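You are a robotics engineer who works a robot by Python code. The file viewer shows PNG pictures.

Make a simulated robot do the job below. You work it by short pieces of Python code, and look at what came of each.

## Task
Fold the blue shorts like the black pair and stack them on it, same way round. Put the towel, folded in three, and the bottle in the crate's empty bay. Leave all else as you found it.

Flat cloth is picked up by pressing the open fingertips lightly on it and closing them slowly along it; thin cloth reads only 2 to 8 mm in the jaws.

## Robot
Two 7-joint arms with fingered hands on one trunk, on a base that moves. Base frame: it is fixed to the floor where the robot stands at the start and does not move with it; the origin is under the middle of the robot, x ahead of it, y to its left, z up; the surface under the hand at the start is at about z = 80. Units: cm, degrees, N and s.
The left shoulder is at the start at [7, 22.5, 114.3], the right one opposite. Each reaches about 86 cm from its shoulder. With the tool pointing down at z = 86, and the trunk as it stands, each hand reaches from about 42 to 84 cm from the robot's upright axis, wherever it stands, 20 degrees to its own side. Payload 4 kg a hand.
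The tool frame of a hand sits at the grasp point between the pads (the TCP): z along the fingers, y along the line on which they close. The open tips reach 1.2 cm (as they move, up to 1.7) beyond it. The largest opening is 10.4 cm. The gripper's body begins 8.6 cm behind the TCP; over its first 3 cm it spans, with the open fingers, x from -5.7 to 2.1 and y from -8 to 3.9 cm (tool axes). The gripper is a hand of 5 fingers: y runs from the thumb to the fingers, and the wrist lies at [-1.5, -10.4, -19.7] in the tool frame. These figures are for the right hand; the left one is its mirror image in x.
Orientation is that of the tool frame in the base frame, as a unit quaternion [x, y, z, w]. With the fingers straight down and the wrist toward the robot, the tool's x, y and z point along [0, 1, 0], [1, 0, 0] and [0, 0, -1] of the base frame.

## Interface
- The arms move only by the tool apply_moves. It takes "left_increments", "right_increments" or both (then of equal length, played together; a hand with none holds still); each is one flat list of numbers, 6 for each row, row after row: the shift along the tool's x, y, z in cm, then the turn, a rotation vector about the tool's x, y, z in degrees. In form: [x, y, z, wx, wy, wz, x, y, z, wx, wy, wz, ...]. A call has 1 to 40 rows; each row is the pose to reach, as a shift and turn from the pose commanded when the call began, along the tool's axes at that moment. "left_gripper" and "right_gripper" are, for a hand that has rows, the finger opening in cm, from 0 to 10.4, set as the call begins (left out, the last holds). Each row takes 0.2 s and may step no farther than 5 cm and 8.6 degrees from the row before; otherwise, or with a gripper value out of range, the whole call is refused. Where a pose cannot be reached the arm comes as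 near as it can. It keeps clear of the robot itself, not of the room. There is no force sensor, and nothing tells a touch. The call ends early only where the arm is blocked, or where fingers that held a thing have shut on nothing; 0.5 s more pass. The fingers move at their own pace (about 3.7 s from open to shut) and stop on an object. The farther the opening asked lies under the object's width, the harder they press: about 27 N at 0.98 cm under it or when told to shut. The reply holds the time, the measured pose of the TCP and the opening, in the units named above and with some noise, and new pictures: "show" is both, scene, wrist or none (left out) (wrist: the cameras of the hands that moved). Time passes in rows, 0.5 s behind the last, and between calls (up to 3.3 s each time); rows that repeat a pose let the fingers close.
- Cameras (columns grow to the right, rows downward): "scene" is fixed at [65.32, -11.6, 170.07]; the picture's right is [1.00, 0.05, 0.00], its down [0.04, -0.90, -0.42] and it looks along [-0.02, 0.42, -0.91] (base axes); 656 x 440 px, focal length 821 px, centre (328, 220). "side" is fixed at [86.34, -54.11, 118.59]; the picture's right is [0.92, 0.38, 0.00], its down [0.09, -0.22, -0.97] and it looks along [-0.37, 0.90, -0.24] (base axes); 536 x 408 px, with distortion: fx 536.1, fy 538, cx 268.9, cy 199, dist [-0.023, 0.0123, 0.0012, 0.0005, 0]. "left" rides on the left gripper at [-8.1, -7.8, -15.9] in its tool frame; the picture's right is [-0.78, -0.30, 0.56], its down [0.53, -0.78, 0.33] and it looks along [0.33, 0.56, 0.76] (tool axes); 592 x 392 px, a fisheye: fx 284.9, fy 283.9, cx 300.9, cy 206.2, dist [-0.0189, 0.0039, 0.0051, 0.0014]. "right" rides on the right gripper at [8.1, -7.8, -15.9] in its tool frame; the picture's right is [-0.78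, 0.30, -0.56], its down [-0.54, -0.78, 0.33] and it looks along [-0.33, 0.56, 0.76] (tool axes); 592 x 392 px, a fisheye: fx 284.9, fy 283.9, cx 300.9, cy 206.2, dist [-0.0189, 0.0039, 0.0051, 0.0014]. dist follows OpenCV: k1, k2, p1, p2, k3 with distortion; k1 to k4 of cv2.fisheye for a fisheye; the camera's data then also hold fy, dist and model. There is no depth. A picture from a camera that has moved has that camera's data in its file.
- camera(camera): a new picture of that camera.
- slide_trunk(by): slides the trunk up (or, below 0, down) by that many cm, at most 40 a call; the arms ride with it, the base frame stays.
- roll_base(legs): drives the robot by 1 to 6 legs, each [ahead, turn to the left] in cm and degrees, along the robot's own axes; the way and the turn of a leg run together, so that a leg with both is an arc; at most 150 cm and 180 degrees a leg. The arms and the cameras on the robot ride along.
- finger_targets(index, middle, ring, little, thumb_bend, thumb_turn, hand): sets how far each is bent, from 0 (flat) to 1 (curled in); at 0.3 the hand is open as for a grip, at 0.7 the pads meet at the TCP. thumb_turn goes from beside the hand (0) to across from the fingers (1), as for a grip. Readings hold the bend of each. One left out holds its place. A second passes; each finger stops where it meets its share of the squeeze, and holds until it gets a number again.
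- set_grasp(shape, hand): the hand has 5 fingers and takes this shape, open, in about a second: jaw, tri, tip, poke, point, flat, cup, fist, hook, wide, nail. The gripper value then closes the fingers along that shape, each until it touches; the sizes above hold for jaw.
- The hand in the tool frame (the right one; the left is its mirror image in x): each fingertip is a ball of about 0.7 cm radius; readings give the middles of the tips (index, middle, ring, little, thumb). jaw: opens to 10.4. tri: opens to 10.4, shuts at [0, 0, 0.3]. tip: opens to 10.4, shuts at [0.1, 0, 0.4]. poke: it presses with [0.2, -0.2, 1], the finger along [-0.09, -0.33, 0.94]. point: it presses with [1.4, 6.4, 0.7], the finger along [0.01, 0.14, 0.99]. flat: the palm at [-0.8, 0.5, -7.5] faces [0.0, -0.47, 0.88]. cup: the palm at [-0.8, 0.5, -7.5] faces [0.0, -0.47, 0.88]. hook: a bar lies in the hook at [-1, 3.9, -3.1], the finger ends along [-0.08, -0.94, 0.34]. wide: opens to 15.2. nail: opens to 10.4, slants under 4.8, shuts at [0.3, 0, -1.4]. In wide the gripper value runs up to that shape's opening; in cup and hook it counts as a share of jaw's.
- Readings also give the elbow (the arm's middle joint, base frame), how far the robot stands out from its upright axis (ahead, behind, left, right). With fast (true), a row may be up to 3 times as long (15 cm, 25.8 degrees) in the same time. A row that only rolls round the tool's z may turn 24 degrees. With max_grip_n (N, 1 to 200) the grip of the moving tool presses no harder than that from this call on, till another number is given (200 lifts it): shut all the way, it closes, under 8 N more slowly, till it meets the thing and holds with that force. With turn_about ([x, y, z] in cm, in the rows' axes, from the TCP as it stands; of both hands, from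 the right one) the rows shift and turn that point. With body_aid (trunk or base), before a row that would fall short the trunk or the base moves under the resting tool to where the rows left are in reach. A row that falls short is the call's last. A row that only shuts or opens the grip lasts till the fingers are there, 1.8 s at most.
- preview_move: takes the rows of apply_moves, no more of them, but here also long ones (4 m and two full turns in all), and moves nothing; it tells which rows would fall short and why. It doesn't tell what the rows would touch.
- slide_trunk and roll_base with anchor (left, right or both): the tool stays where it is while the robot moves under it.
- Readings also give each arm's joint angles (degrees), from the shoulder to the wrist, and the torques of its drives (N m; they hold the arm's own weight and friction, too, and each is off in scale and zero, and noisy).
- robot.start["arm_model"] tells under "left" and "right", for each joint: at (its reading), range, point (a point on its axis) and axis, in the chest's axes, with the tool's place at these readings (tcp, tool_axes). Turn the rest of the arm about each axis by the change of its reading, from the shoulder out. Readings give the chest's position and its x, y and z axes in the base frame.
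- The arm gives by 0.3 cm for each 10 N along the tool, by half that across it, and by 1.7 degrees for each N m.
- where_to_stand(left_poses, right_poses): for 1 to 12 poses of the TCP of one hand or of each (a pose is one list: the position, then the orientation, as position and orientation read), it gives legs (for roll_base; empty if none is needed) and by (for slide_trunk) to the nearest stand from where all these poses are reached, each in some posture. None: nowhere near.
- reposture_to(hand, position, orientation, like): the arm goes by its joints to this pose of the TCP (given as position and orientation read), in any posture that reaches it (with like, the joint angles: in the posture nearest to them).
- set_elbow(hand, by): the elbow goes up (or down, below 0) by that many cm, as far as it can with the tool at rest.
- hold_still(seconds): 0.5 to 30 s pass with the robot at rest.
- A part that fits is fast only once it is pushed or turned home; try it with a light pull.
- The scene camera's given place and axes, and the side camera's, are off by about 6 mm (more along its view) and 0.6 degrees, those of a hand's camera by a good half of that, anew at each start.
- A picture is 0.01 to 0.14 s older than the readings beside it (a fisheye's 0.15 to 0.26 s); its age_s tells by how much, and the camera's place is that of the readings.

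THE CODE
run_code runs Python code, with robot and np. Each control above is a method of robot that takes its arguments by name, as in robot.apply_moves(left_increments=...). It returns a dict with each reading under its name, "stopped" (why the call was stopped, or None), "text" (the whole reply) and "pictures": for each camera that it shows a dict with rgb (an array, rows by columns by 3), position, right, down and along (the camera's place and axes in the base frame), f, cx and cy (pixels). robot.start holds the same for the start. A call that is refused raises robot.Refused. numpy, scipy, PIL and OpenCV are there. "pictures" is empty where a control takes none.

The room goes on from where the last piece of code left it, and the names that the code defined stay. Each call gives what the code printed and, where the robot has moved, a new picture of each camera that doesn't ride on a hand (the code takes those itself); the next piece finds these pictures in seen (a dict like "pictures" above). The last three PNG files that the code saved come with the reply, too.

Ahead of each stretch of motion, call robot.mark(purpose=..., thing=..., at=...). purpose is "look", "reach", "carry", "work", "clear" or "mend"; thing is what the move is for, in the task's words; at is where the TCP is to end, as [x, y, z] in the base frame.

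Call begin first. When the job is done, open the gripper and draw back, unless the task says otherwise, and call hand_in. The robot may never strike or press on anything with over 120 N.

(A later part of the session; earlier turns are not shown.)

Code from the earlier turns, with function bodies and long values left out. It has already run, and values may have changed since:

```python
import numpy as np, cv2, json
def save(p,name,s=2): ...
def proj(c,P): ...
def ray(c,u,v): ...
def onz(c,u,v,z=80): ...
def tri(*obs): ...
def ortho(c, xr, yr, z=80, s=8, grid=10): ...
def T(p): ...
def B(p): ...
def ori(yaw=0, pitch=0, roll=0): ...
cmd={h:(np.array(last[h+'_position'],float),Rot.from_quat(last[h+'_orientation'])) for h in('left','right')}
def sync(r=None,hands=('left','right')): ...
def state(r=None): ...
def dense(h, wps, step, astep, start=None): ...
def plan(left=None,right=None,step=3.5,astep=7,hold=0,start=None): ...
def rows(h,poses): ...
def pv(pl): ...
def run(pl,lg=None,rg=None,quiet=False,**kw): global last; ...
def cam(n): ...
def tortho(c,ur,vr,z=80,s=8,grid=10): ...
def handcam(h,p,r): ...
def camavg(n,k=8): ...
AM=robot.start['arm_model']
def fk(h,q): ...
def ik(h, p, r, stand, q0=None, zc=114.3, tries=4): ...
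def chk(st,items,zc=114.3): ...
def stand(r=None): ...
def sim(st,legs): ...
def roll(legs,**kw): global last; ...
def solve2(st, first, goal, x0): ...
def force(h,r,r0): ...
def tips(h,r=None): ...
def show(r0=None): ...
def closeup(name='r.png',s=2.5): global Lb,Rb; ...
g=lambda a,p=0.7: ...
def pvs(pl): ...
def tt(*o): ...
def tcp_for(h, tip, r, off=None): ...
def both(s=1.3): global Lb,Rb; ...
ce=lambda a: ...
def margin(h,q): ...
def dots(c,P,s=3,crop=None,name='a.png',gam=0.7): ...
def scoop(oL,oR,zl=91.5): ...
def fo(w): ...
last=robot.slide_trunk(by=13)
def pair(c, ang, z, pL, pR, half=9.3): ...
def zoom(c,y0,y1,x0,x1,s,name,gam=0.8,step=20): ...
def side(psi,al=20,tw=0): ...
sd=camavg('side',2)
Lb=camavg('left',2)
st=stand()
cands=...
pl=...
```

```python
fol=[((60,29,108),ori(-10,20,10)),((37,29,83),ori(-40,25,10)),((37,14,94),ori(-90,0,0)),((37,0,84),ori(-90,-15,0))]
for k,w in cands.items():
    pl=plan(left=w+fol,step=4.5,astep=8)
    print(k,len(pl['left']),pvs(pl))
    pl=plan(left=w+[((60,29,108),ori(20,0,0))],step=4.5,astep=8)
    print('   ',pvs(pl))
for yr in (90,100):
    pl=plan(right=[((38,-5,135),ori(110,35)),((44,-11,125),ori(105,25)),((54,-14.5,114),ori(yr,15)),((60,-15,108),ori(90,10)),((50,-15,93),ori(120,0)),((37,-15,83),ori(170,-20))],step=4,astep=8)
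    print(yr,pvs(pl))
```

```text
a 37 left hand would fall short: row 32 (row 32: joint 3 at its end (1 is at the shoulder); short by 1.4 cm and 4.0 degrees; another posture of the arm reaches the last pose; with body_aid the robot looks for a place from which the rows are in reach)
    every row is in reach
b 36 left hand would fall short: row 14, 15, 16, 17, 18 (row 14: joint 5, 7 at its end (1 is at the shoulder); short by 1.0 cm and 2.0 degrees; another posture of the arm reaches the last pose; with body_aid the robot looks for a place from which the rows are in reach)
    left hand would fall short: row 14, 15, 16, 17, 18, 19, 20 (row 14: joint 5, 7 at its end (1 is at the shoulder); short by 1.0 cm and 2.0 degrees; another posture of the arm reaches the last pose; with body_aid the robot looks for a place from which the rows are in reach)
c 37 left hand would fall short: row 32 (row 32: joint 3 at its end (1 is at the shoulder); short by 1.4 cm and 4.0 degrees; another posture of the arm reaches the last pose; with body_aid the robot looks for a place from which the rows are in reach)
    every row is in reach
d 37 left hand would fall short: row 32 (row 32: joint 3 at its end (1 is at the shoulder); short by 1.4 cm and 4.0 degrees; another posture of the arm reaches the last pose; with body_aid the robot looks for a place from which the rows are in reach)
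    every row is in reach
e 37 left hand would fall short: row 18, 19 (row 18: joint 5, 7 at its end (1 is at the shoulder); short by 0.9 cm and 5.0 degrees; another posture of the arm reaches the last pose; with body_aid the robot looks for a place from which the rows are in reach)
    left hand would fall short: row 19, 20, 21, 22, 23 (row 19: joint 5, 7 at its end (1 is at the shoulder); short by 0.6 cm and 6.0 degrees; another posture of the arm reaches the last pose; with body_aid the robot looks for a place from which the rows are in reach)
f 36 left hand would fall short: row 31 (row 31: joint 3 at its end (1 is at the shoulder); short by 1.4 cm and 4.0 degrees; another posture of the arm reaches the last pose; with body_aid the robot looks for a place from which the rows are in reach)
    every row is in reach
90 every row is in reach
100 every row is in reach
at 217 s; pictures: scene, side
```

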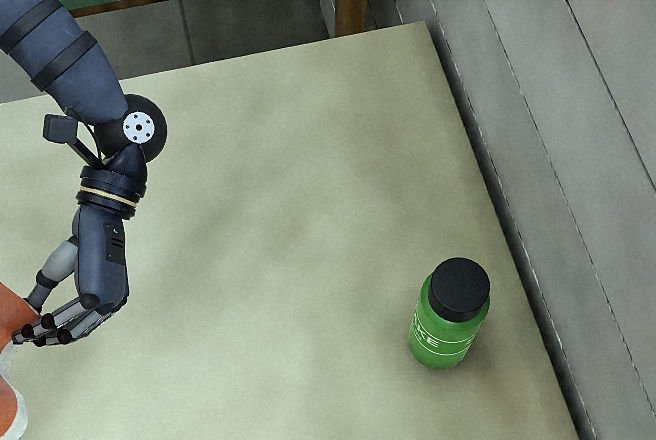

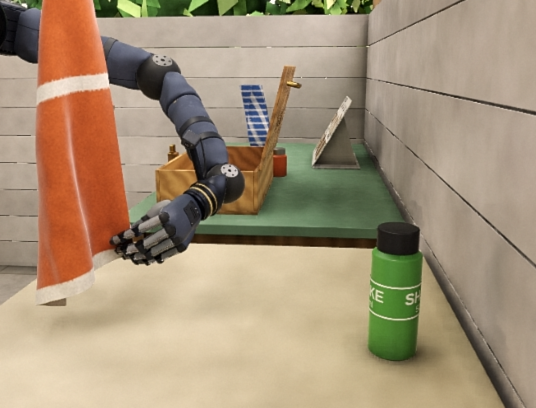

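```python
pl=plan(left=[((39,14,106),ori(-50,25,-42)),((47,24,113),ori(-28,32,-10)),((55,29,114),ori(-10,25,12))],right=[((38,-4,136),ori(110,35)),((46,-9,126),ori(105,25)),((55,-14.5,114),ori(95,15))],step=3,astep=6)
p=pvs(pl);print(len(pl['left']),p)
d=[round(float(np.linalg.norm(a[0]-b[0])),1) for a,b in zip(pl['left'],pl['right'])];print(d)
if 'every row' in p and max(d)<45.2:
    robot.mark(purpose='work',thing='towel, spread it by its long edge',at=B((55,29,114)).tolist())
    run(pl)
    both(1.3)
```

```text
22 every row is in reach
[44.0, 42.4, 41.0, 39.6, 38.4, 37.3, 36.4, 35.6, 35.0, 34.2, 33.6, 33.4, 33.4, 33.8, 34.5, 35.5, 36.4, 37.5, 38.8, 40.2, 41.8, 43.5]
left T [ 55.1   28.93 113.9 ] cmdT [ 55.  29. 114.] angerr 0.2 w 0.0 q [119.8, 53.5, -125.7, 121.4, 30.6, -53.6, 79.6] elb [ 21.  56. 137.]
right T [ 55.13 -14.53 113.91] cmdT [ 55.  -14.5 114. ] angerr 0.2 w 0.0 q [76.8, 39.0, -55.1, 58.7, 118.3, -94.1, -72.5] elb [ 28. -34. 122.]
t 221.5 stopped None base [-6.75, 5.86, 16.3] chest [-6.71, 6.11, 127.29]
at 222 s; pictures: scene, side, r.png
```

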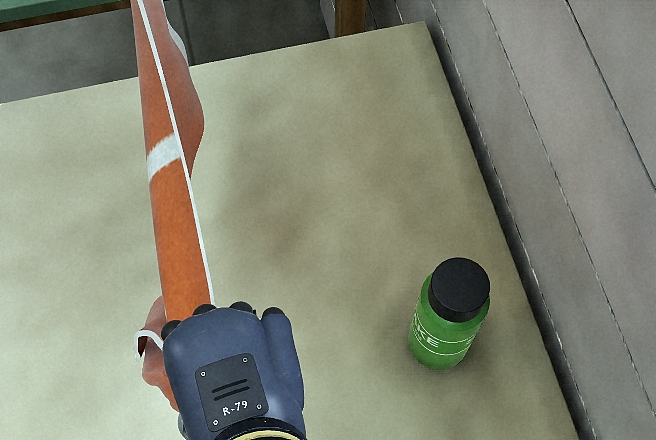

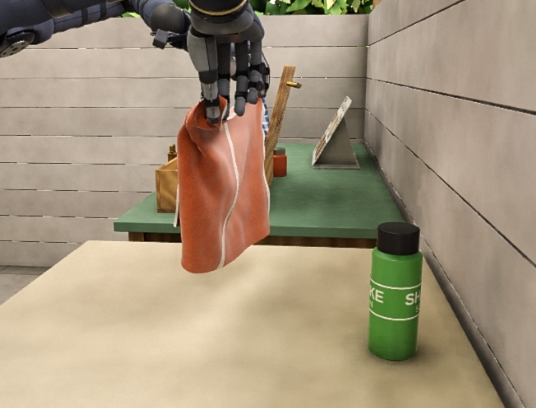

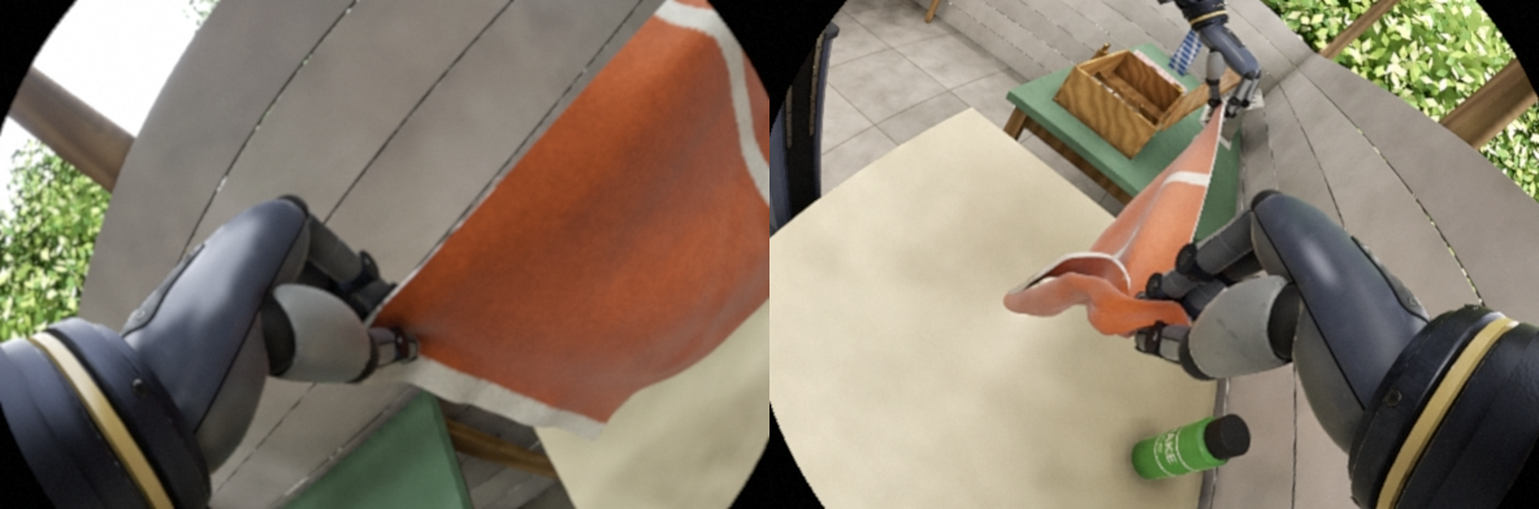

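```python
sc=camavg('scene',3); sd=camavg('side',3); Rb=camavg('right',3); Lb=camavg('left',3)
zoom(sc,220,440,90,310,4,'sc.png'); zoom(sd,60,290,140,310,5,'sd.png'); zoom(Rb,70,300,150,400,4.5,'r.png')
```

```text
at 225 s; pictures: sc.png, sd.png, r.png
```

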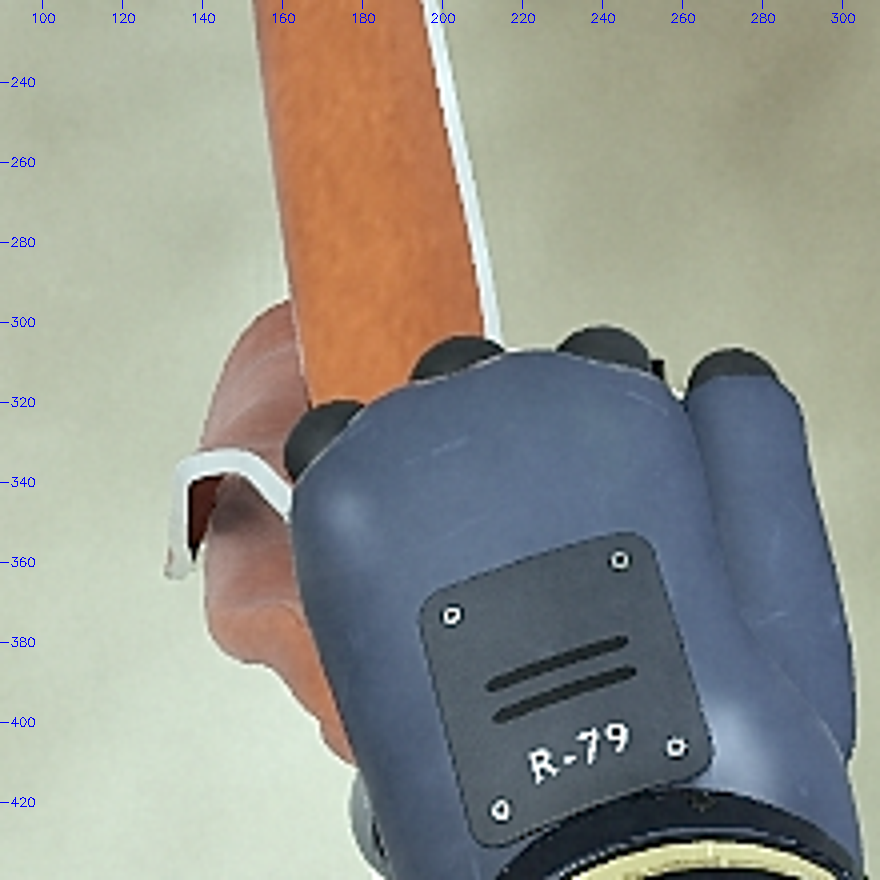

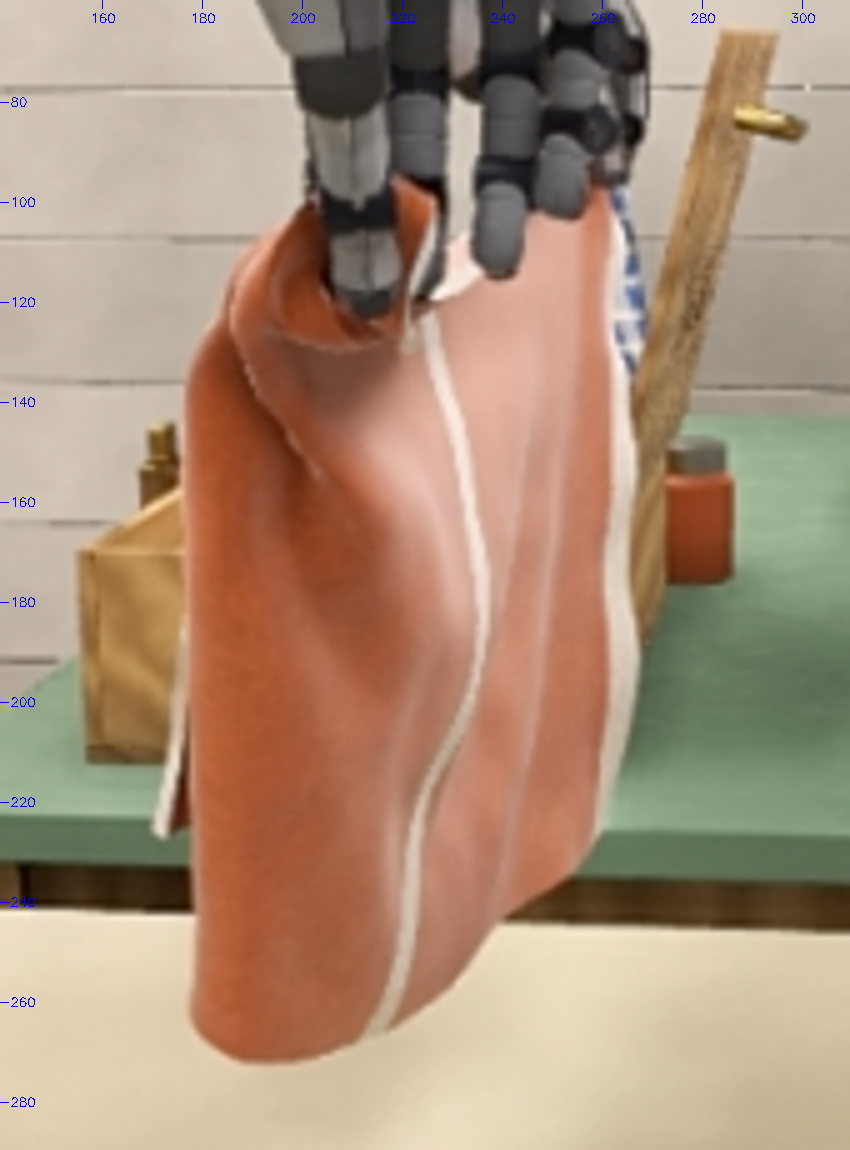

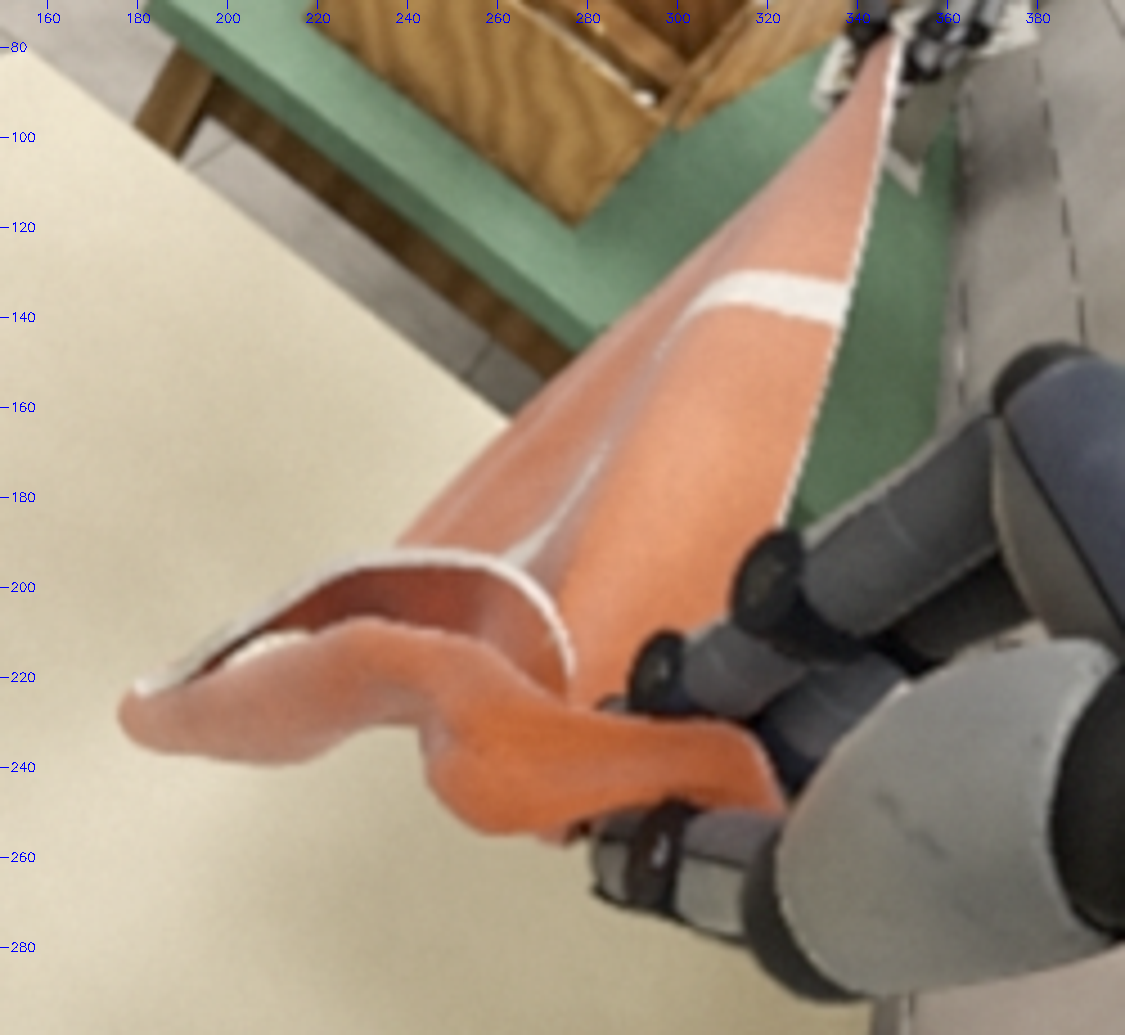

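```python
print('D',tt((sc,134,362),(sd,172,226),(Rb,181,223)))
print('D sc+sd',tt((sc,134,362),(sd,172,226)))
print('D sd+R',tt((Rb,181,223),(sd,172,226)))
print('arc',tt((sc,147,334),(Rb,255,194)),tt((sc,136,338),(Rb,232,194)),tt((sc,160,345),(Rb,272,205)))
print('roll bottom',tt((sd,180,266),(Rb,178,230)),tt((sd,195,271),(Rb,205,238)))
print('stripe top',tt((sc,177,141),(Rb,337,137)))
print(tips('right'))
save(np.hstack([g(Lb['rgb'],0.85),g(Rb['rgb'],0.85)]),'r.png',1.3)
save(sc['rgb'],'sc.png',2)
```

```text
D (array([46.7, -6.2, 97.2]), [0.25, 0.33, 0.25])
D sc+sd (array([46.7, -6.4, 97.2]), [0.26, 0.26])
D sd+R (array([46.6, -6. , 97.1]), [0.25, 0.25])
arc (array([ 50.7,  -9.1, 111.6]), [0.09, 0.09]) (array([ 49.4,  -8.3, 109.1]), [0.01, 0.01]) (array([ 51.8, -10.9, 113.4]), [0.21, 0.21])
roll bottom (array([46.5, -2.3, 89.8]), [0.3, 0.3]) (array([49.6, -0.8, 89.1]), [1.59, 1.59])
stripe top (array([ 55.5,   5. , 114.4]), [0.13, 0.13])
[[ 54.05 -13.74 113.55]
 [ 56.04 -14.19 113.52]
 [ 57.9  -14.34 113.87]
 [ 59.39 -14.26 115.17]
 [ 55.02 -15.32 113.33]]
at 225 s; pictures: r.png, sc.png
```

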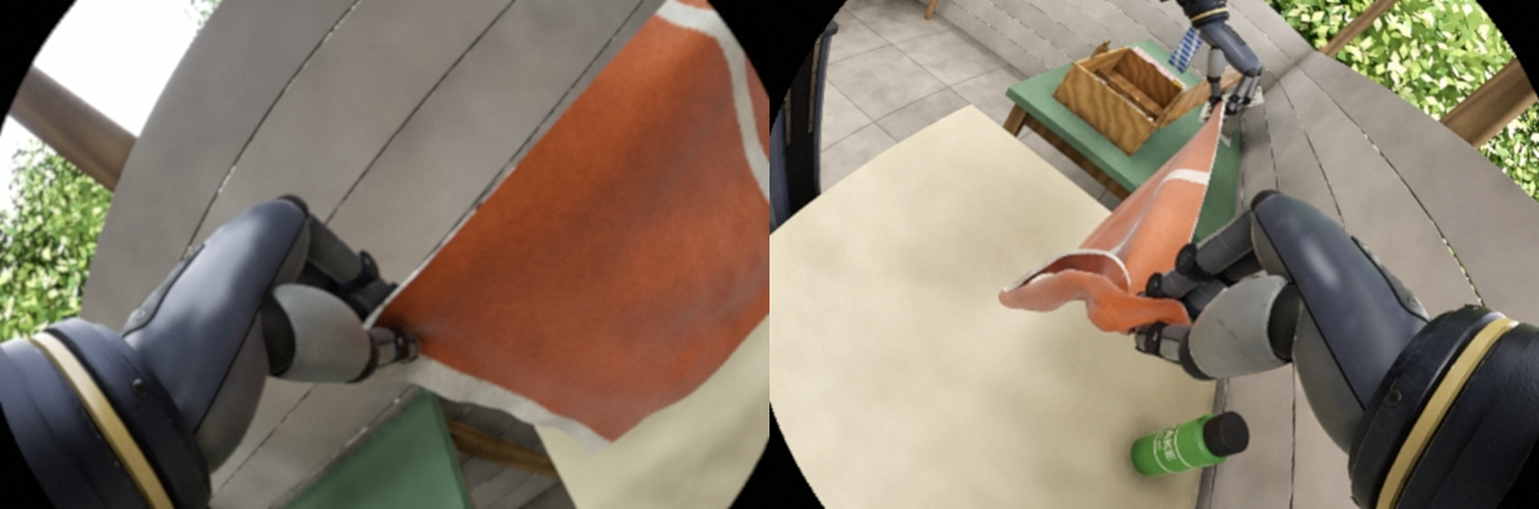

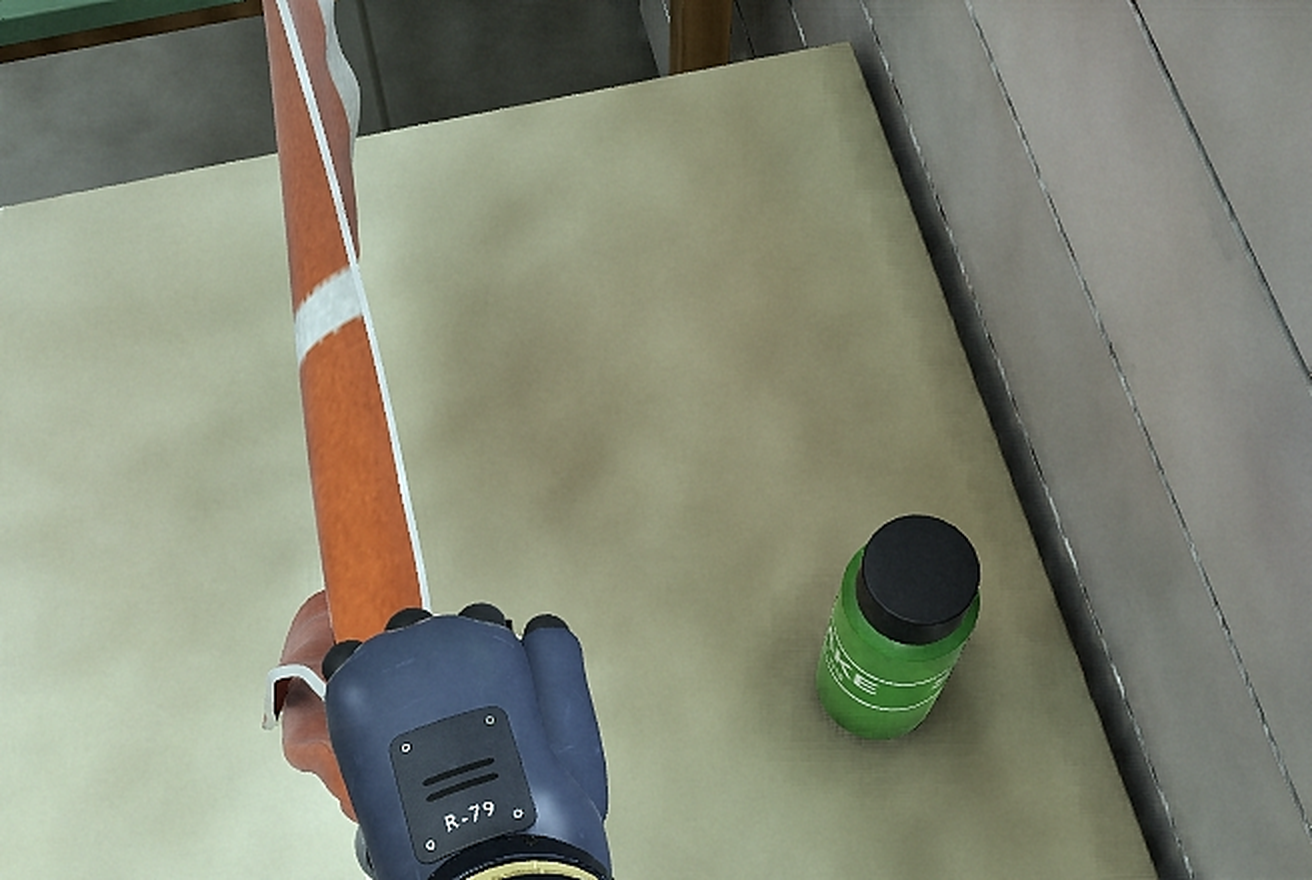

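```python
st=stand()
for u in (50,57):
  for yaw in (150,180):
    for pt,rl in ((-20,0),(-35,0),(-20,-20),(-35,-20),(0,-30),(-20,-40)):
        r=ik('right',(u,-14,112),ori(yaw,pt,rl),st,zc=127.3,tries=1)
        pl=plan(right=[((u,-14,112),ori(yaw,pt,rl))],step=3,astep=7)
        print(u,yaw,pt,rl,r[0],r[1],pvs(pl)[:110])
```

```text
50 150 -20 0 0.0 [89.0, 36.0, -76.0, 79.0, 103.0, -108.0, -103.0] every row is in reach
50 150 -35 0 0.0 [86.0, 38.0, -72.0, 93.0, 89.0, -106.0, -96.0] every row is in reach
50 150 -20 -20 0.0 [76.0, 46.0, -59.0, 90.0, 103.0, -98.0, -108.0] every row is in reach
50 150 -35 -20 0.0 [77.0, 50.0, -62.0, 103.0, 91.0, -90.0, -99.0] every row is in reach
50 150 0 -30 0.0 [71.0, 42.0, -52.0, 72.0, 117.0, -106.0, -123.0] every row is in reach
50 150 -20 -40 0.0 [56.0, 50.0, -36.0, 96.0, 103.0, -89.0, -117.0] every row is in reach
50 180 -20 0 0.0 [91.0, 35.0, -79.0, 80.0, 102.0, -113.0, -131.0] every row is in reach
50 180 -35 0 0.0 [85.0, 41.0, -72.0, 96.0, 90.0, -107.0, -126.0] every row is in reach
50 180 -20 -20 0.0 [79.0, 40.0, -61.0, 80.0, 105.0, -111.0, -139.0] every row is in reach
50 180 -35 -20 0.0 [74.0, 48.0, -57.0, 96.0, 97.0, -99.0, -133.0] every row is in reach
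50 180 0 -30 0.0 [99.0, 32.0, -104.0, 54.0, 141.0, -113.0, -163.0] every row is in reach
50 180 -20 -40 0.0 [69.0, 44.0, -48.0, 77.0, 113.0, -107.0, -148.0] every row is in reach
57 150 -20 0 0.0 [91.0, 25.0, -78.0, 54.0, 99.0, -109.0, -117.0] every row is in reach
57 150 -35 0 0.0 [89.0, 30.0, -76.0, 73.0, 87.0, -103.0, -108.0] every row is in reach
57 150 -20 -20 0.0 [78.0, 34.0, -55.0, 68.0, 95.0, -103.0, -118.0] every row is in reach
57 150 -35 -20 0.0 [80.0, 41.0, -64.0, 85.0, 89.0, -91.0, -109.0] every row is in reach
57 150 0 -30 0.0 [81.0, 29.0, -58.0, 44.0, 112.0, -111.0, -136.0] every row is in reach
57 150 -20 -40 0.0 [64.0, 40.0, -39.0, 77.0, 99.0, -93.0, -125.0] every row is in reach
57 180 -20 0 0.0 [94.0, 24.0, -83.0, 56.0, 98.0, -113.0, -146.0] every row is in reach
57 180 -35 0 0.0 [89.0, 33.0, -76.0, 77.0, 87.0, -104.0, -137.0] every row is in reach
57 180 -20 -20 0.0 [86.0, 30.0, -67.0, 55.0, 101.0, -112.0, -152.0] every row is in reach
57 180 -35 -20 0.0 [80.0, 39.0, -61.0, 76.0, 94.0, -100.0, -143.0] every row is in reach
57 180 0 -30 3.54 [99.0, 23.0, -112.0, 37.0, 144.0, -113.0, -170.0] right hand would fall short: row 8, 9, 10, 11, 12, 13 (row 8: joint 5, 6 at its end (1 is at the shoulder); sh
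57 180 -20 -40 0.0 [79.0, 33.0, -56.0, 52.0, 109.0, -110.0, -160.0] every row is in reach
at 225 s; pictures: scene, side
```

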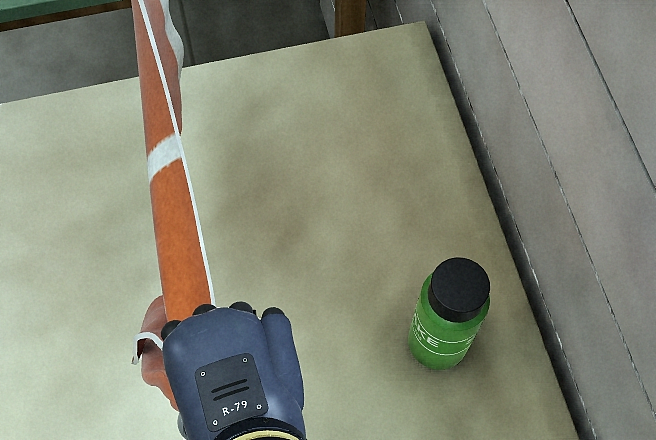

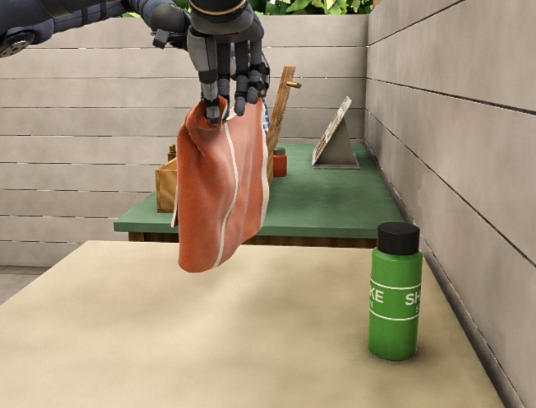

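```python
pl=plan(left=[((54,28,114),ori(-10,25,12))],right=[((54,-13.5,114),ori(188,-25,-28))],step=3,astep=7)
p=pvs(pl);print(len(pl['left']),p)
if 'every row' in p:
    robot.mark(purpose='work',thing='towel, untwist the held corner',at=B((54,-13.5,114)).tolist())
    run(pl)
    sc=camavg('scene',2); sd=camavg('side',2)
    zoom(sd,60,310,120,310,4,'sd.png');save(sc['rgb'],'sc.png',1.6)
    both(1.3)
```

```text
14 every row is in reach
left T [ 54.05  28.01 113.98] cmdT [ 54.  28. 114.] angerr 0.3 w 0.0 q [119.5, 52.9, -124.9, 123.5, 30.2, -56.0, 80.9] elb [ 22.  56. 137.]
right T [ 54.02 -13.6  113.97] cmdT [ 54.  -13.5 114. ] angerr 0.2 w 0.0 q [81.5, 37.4, -60.1, 68.3, 106.1, -110.3, -153.8] elb [ 29. -34. 124.]
t 228.5 stopped None base [-6.75, 5.86, 16.3] chest [-6.79, 6.11, 127.29]
at 229 s; pictures: scene, side, sd.png, sc.png, r.png
```

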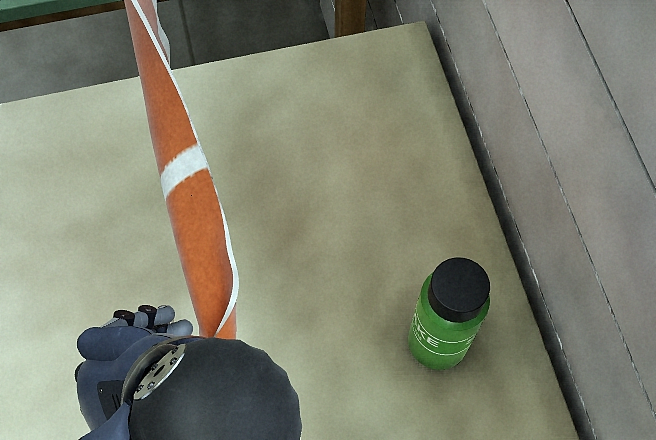

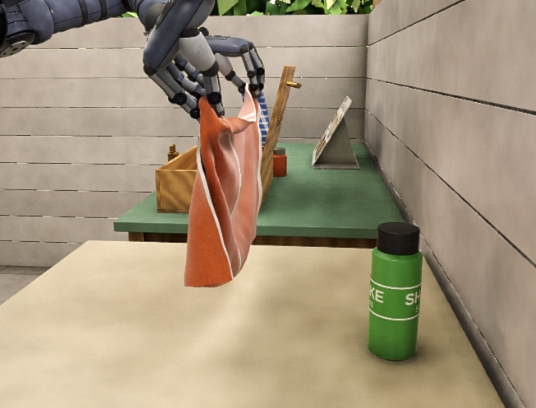

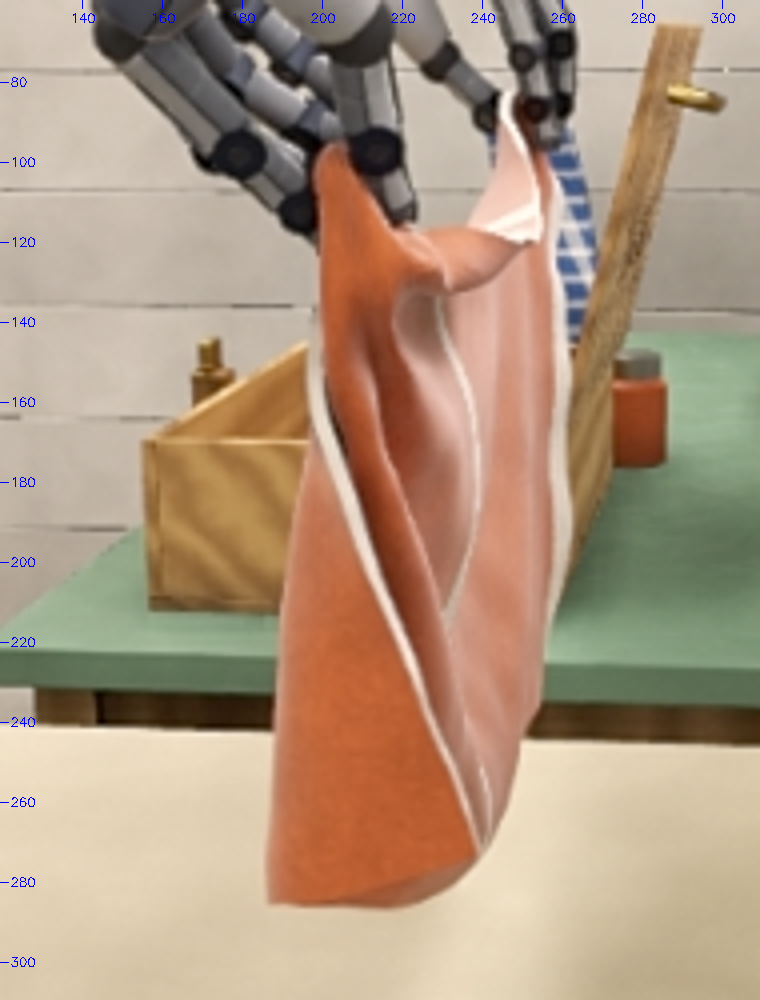

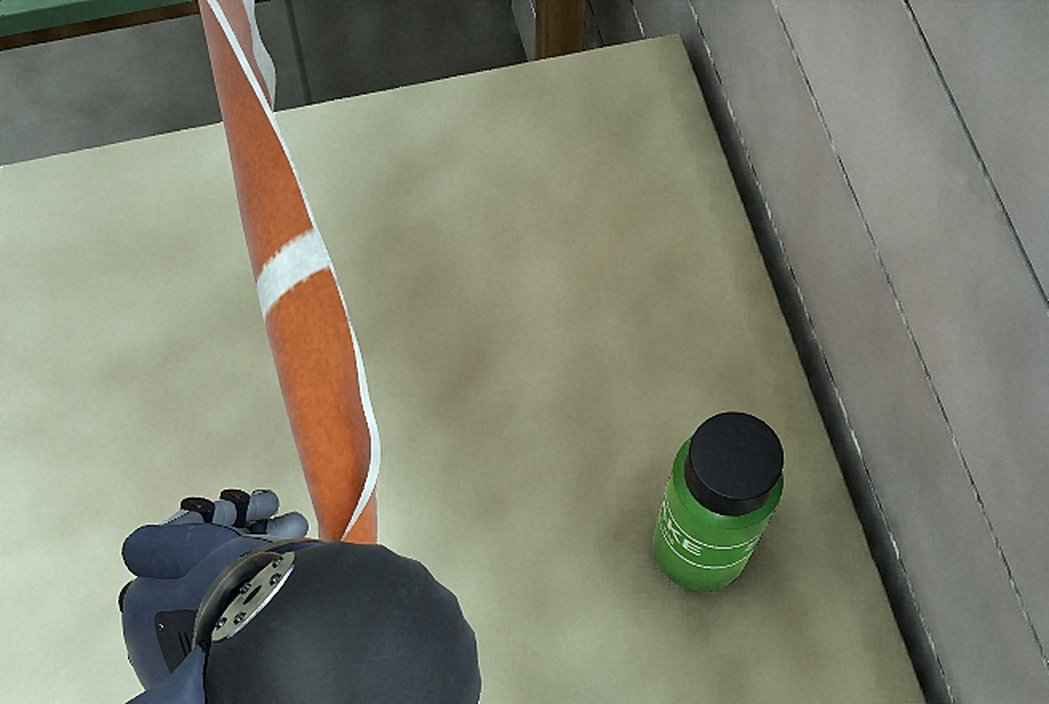

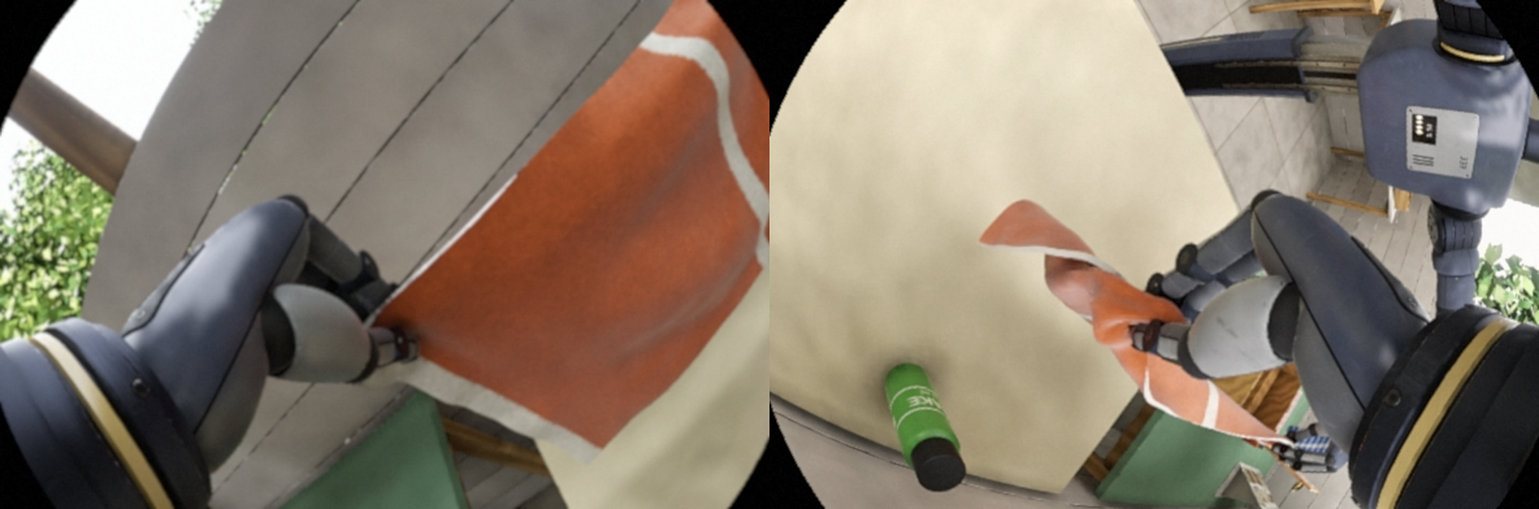

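```python
sd=camavg('side',2);Rb=camavg('right',2);Lb=camavg('left',2)
print('D',tt((sd,239,273),(Rb,(978-770)/1.3,241/1.3)))
print('E',tt((sd,256,232),(Lb,597/1.3,461/1.3)))
lay=plan(left=[((60,28.5,112),ori(-10,25,12)),((57,28.5,105),ori(-10,25,10)),((38,28.5,86.5),ori(-25,25,5)),((32,28.5,83),ori(-40,25,0))],
 right=[((59,-15.5,112),ori(183,-32,-22)),((57,-15.8,105),ori(183,-30,-22)),((38,-16,87),ori(185,-25,-22)),((32,-16,84),ori(185,-25,-22))],step=2.2,astep=6)
print(len(lay['left']),pvs(lay))
zoom(sd,60,310,120,310,4,'sd.png')
```

```text
D (array([ 56.5, -16.3,  94.5]), [0.95, 0.95])
E (array([53.6, 30.2, 85.3]), [0.07, 0.07])
24 every row is in reach
at 231 s; pictures: scene, side, sd.png
```

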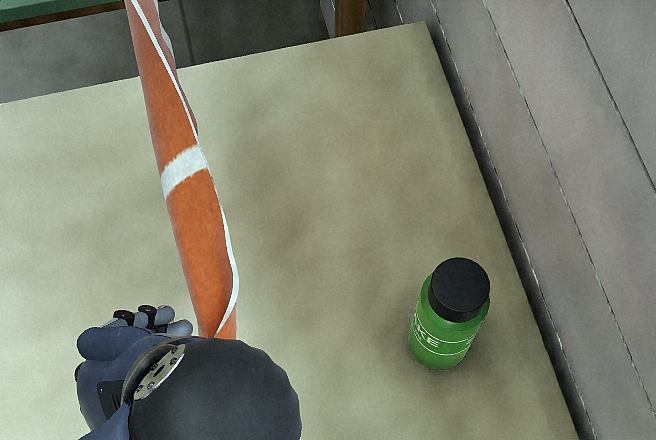

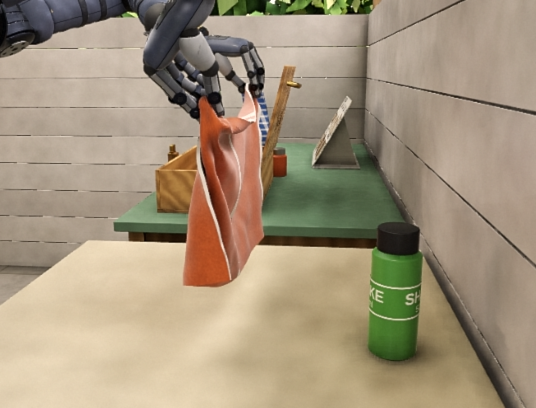

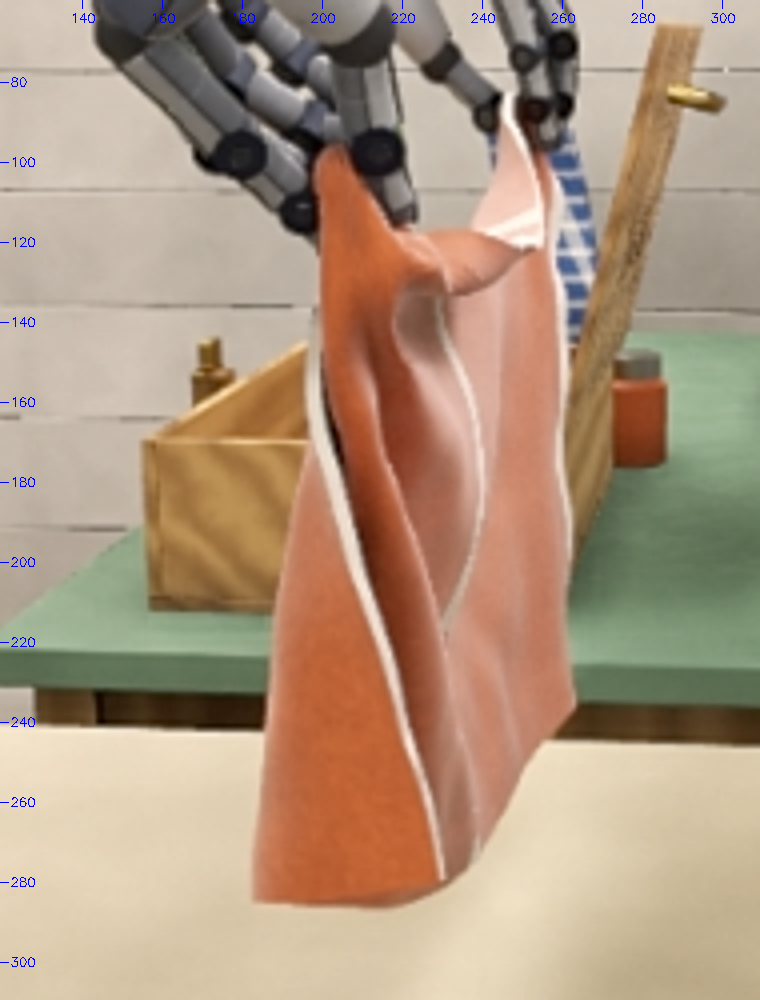

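```python
robot.mark(purpose='work',thing='towel, lay it flat on the table',at=B((32,28.5,83)).tolist())
r0=last
pl=plan(left=[((59.5,28.7,112),ori(-10,25,12))],right=[((59,-16,112.5),ori(183,-32,-22))],step=1.5,astep=6)
run(pl);show(r0)
sc=camavg('scene',2); sd=camavg('side',2)
zoom(sd,60,330,150,340,4,'sd.png');save(sc['rgb'],'sc.png',1.6)
both(1.3)
```

```text
left T [ 59.62  28.47 111.87] cmdT [ 59.5  28.7 112. ] angerr 0.3 w 0.0 q [114.8, 48.0, -125.2, 111.3, 29.1, -48.3, 80.6] elb [ 24.  54. 136.]
right T [ 59.11 -15.88 112.38] cmdT [ 59.  -16.  112.5] angerr 0.4 w 0.0 q [83.6, 36.1, -64.1, 63.0, 97.9, -103.1, -155.2] elb [ 30. -33. 125.]
t 232.5 stopped None base [-6.75, 5.86, 16.3] chest [-6.71, 6.13, 127.25]
left tips [[60.46, 27.81, 111.8], [60.22, 29.8, 111.79], [60.15, 31.13, 112.43], [59.97, 32.41, 113.92], [59.17, 28.72, 111.2]] bend [0.66, 0.7, 0.72, 0.72, 0.7, 1.0] F [ 2.5 -5.1 -2.6]
right tips [[58.76, -16.39, 111.13], [59.24, -14.85, 112.46], [59.03, -13.32, 113.44], [58.05, -12.33, 114.86], [60.09, -16.13, 112.39]] bend [0.65, 0.71, 0.72, 0.72, 0.7, 1.0] F [ 0.4  5.3 -1.5]
at 234 s; pictures: scene, side, sd.png, sc.png, r.png
```

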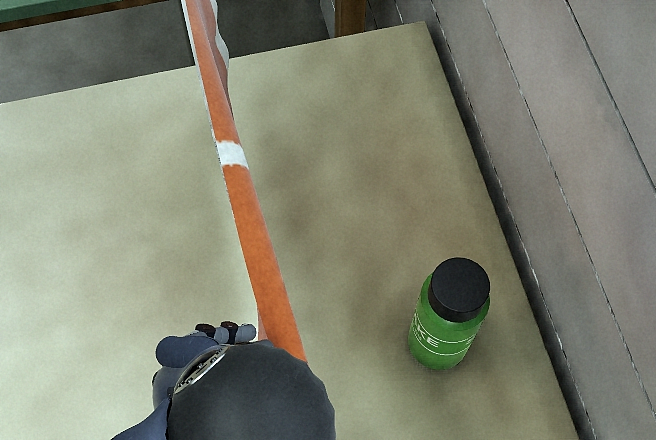

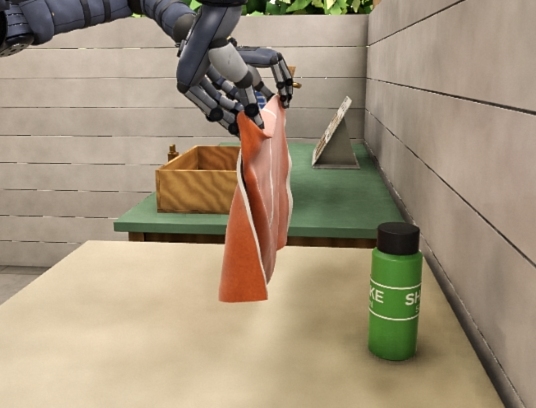

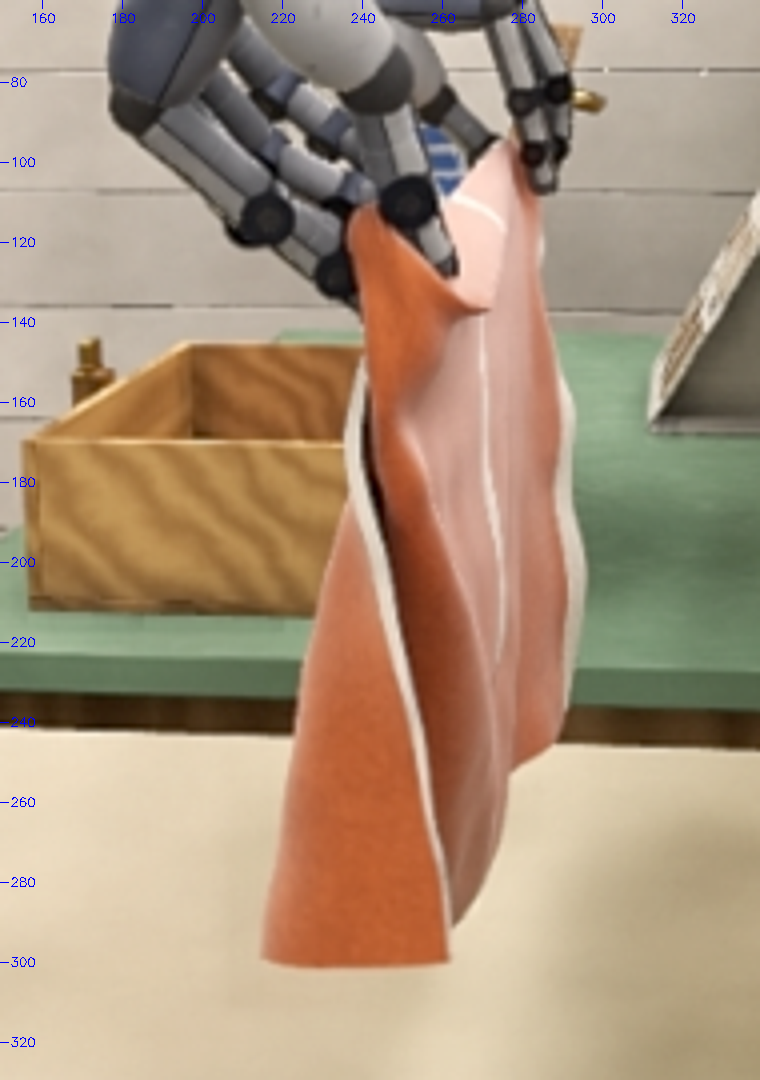

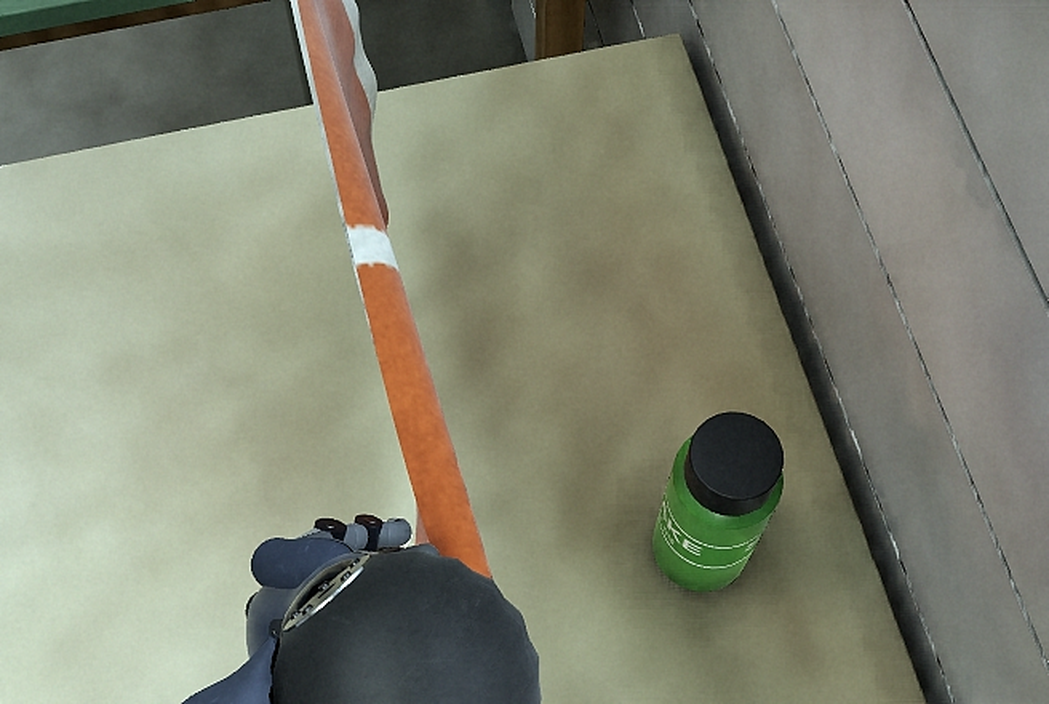

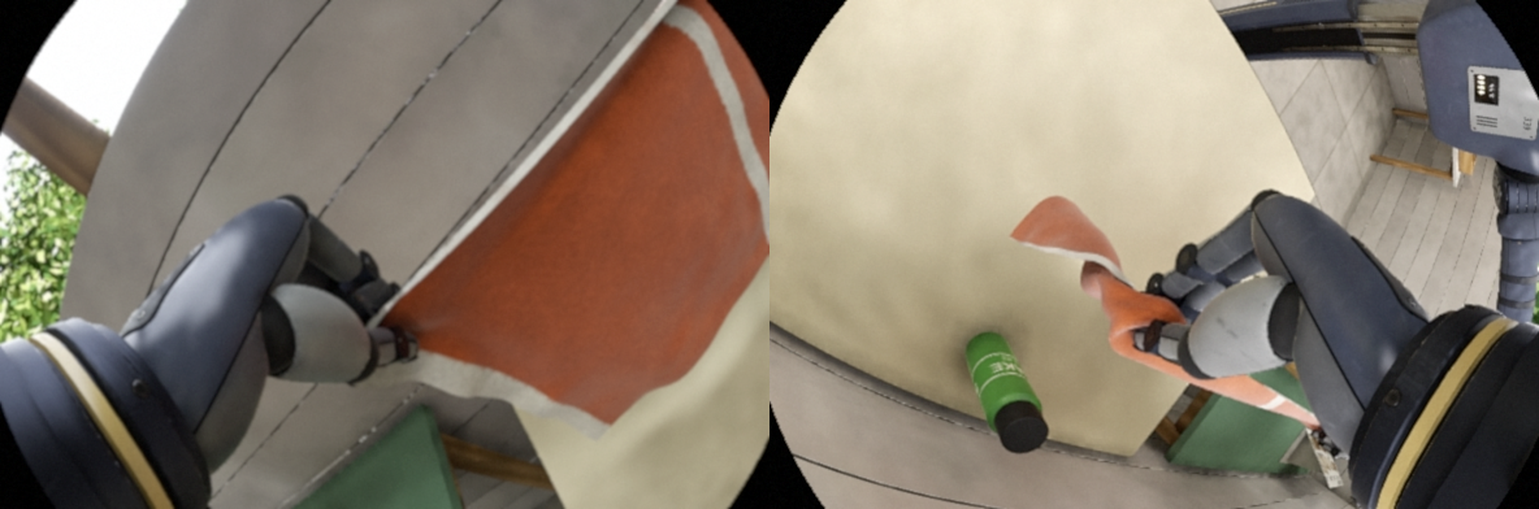

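```python
lay=plan(left=[((56,28.4,106),ori(-10,25,10)),((39,28.4,87.5),ori(-25,25,5)),((32,28.4,83),ori(-40,25,0))],
 right=[((56,-15.6,106.5),ori(183,-30,-22)),((39,-15.6,88.5),ori(185,-25,-22)),((32.5,-15.6,84.5),ori(185,-25,-22))],step=2.0,astep=6)
p=pvs(lay);print(len(lay['left']),p)
if 'every row' in p:
    run(lay)
    sc=camavg('scene',2); sd=camavg('side',2)
    zoom(sd,180,408,0,340,3.5,'sd.png');save(sc['rgb'],'sc.png',1.6)
    both(1.3)
```

```text
22 every row is in reach
left T [31.94 28.33 82.92] cmdT [32.  28.4 83. ] angerr 0.1 w 0.0 q [54.5, 70.7, -120.2, 117.3, -73.1, -31.2, 130.0] elb [ 12.  61. 119.]
right T [ 32.56 -15.53  84.49] cmdT [ 32.5 -15.6  84.5] angerr 0.7 w 0.0 q [42.1, 63.4, -72.7, 111.2, 86.9, -68.9, -147.8] elb [ 13. -43. 115.]
t 241.2 stopped None base [-6.75, 5.86, 16.3] chest [-6.85, 6.11, 127.26]
at 241 s; pictures: scene, side, sd.png, sc.png, r.png
```

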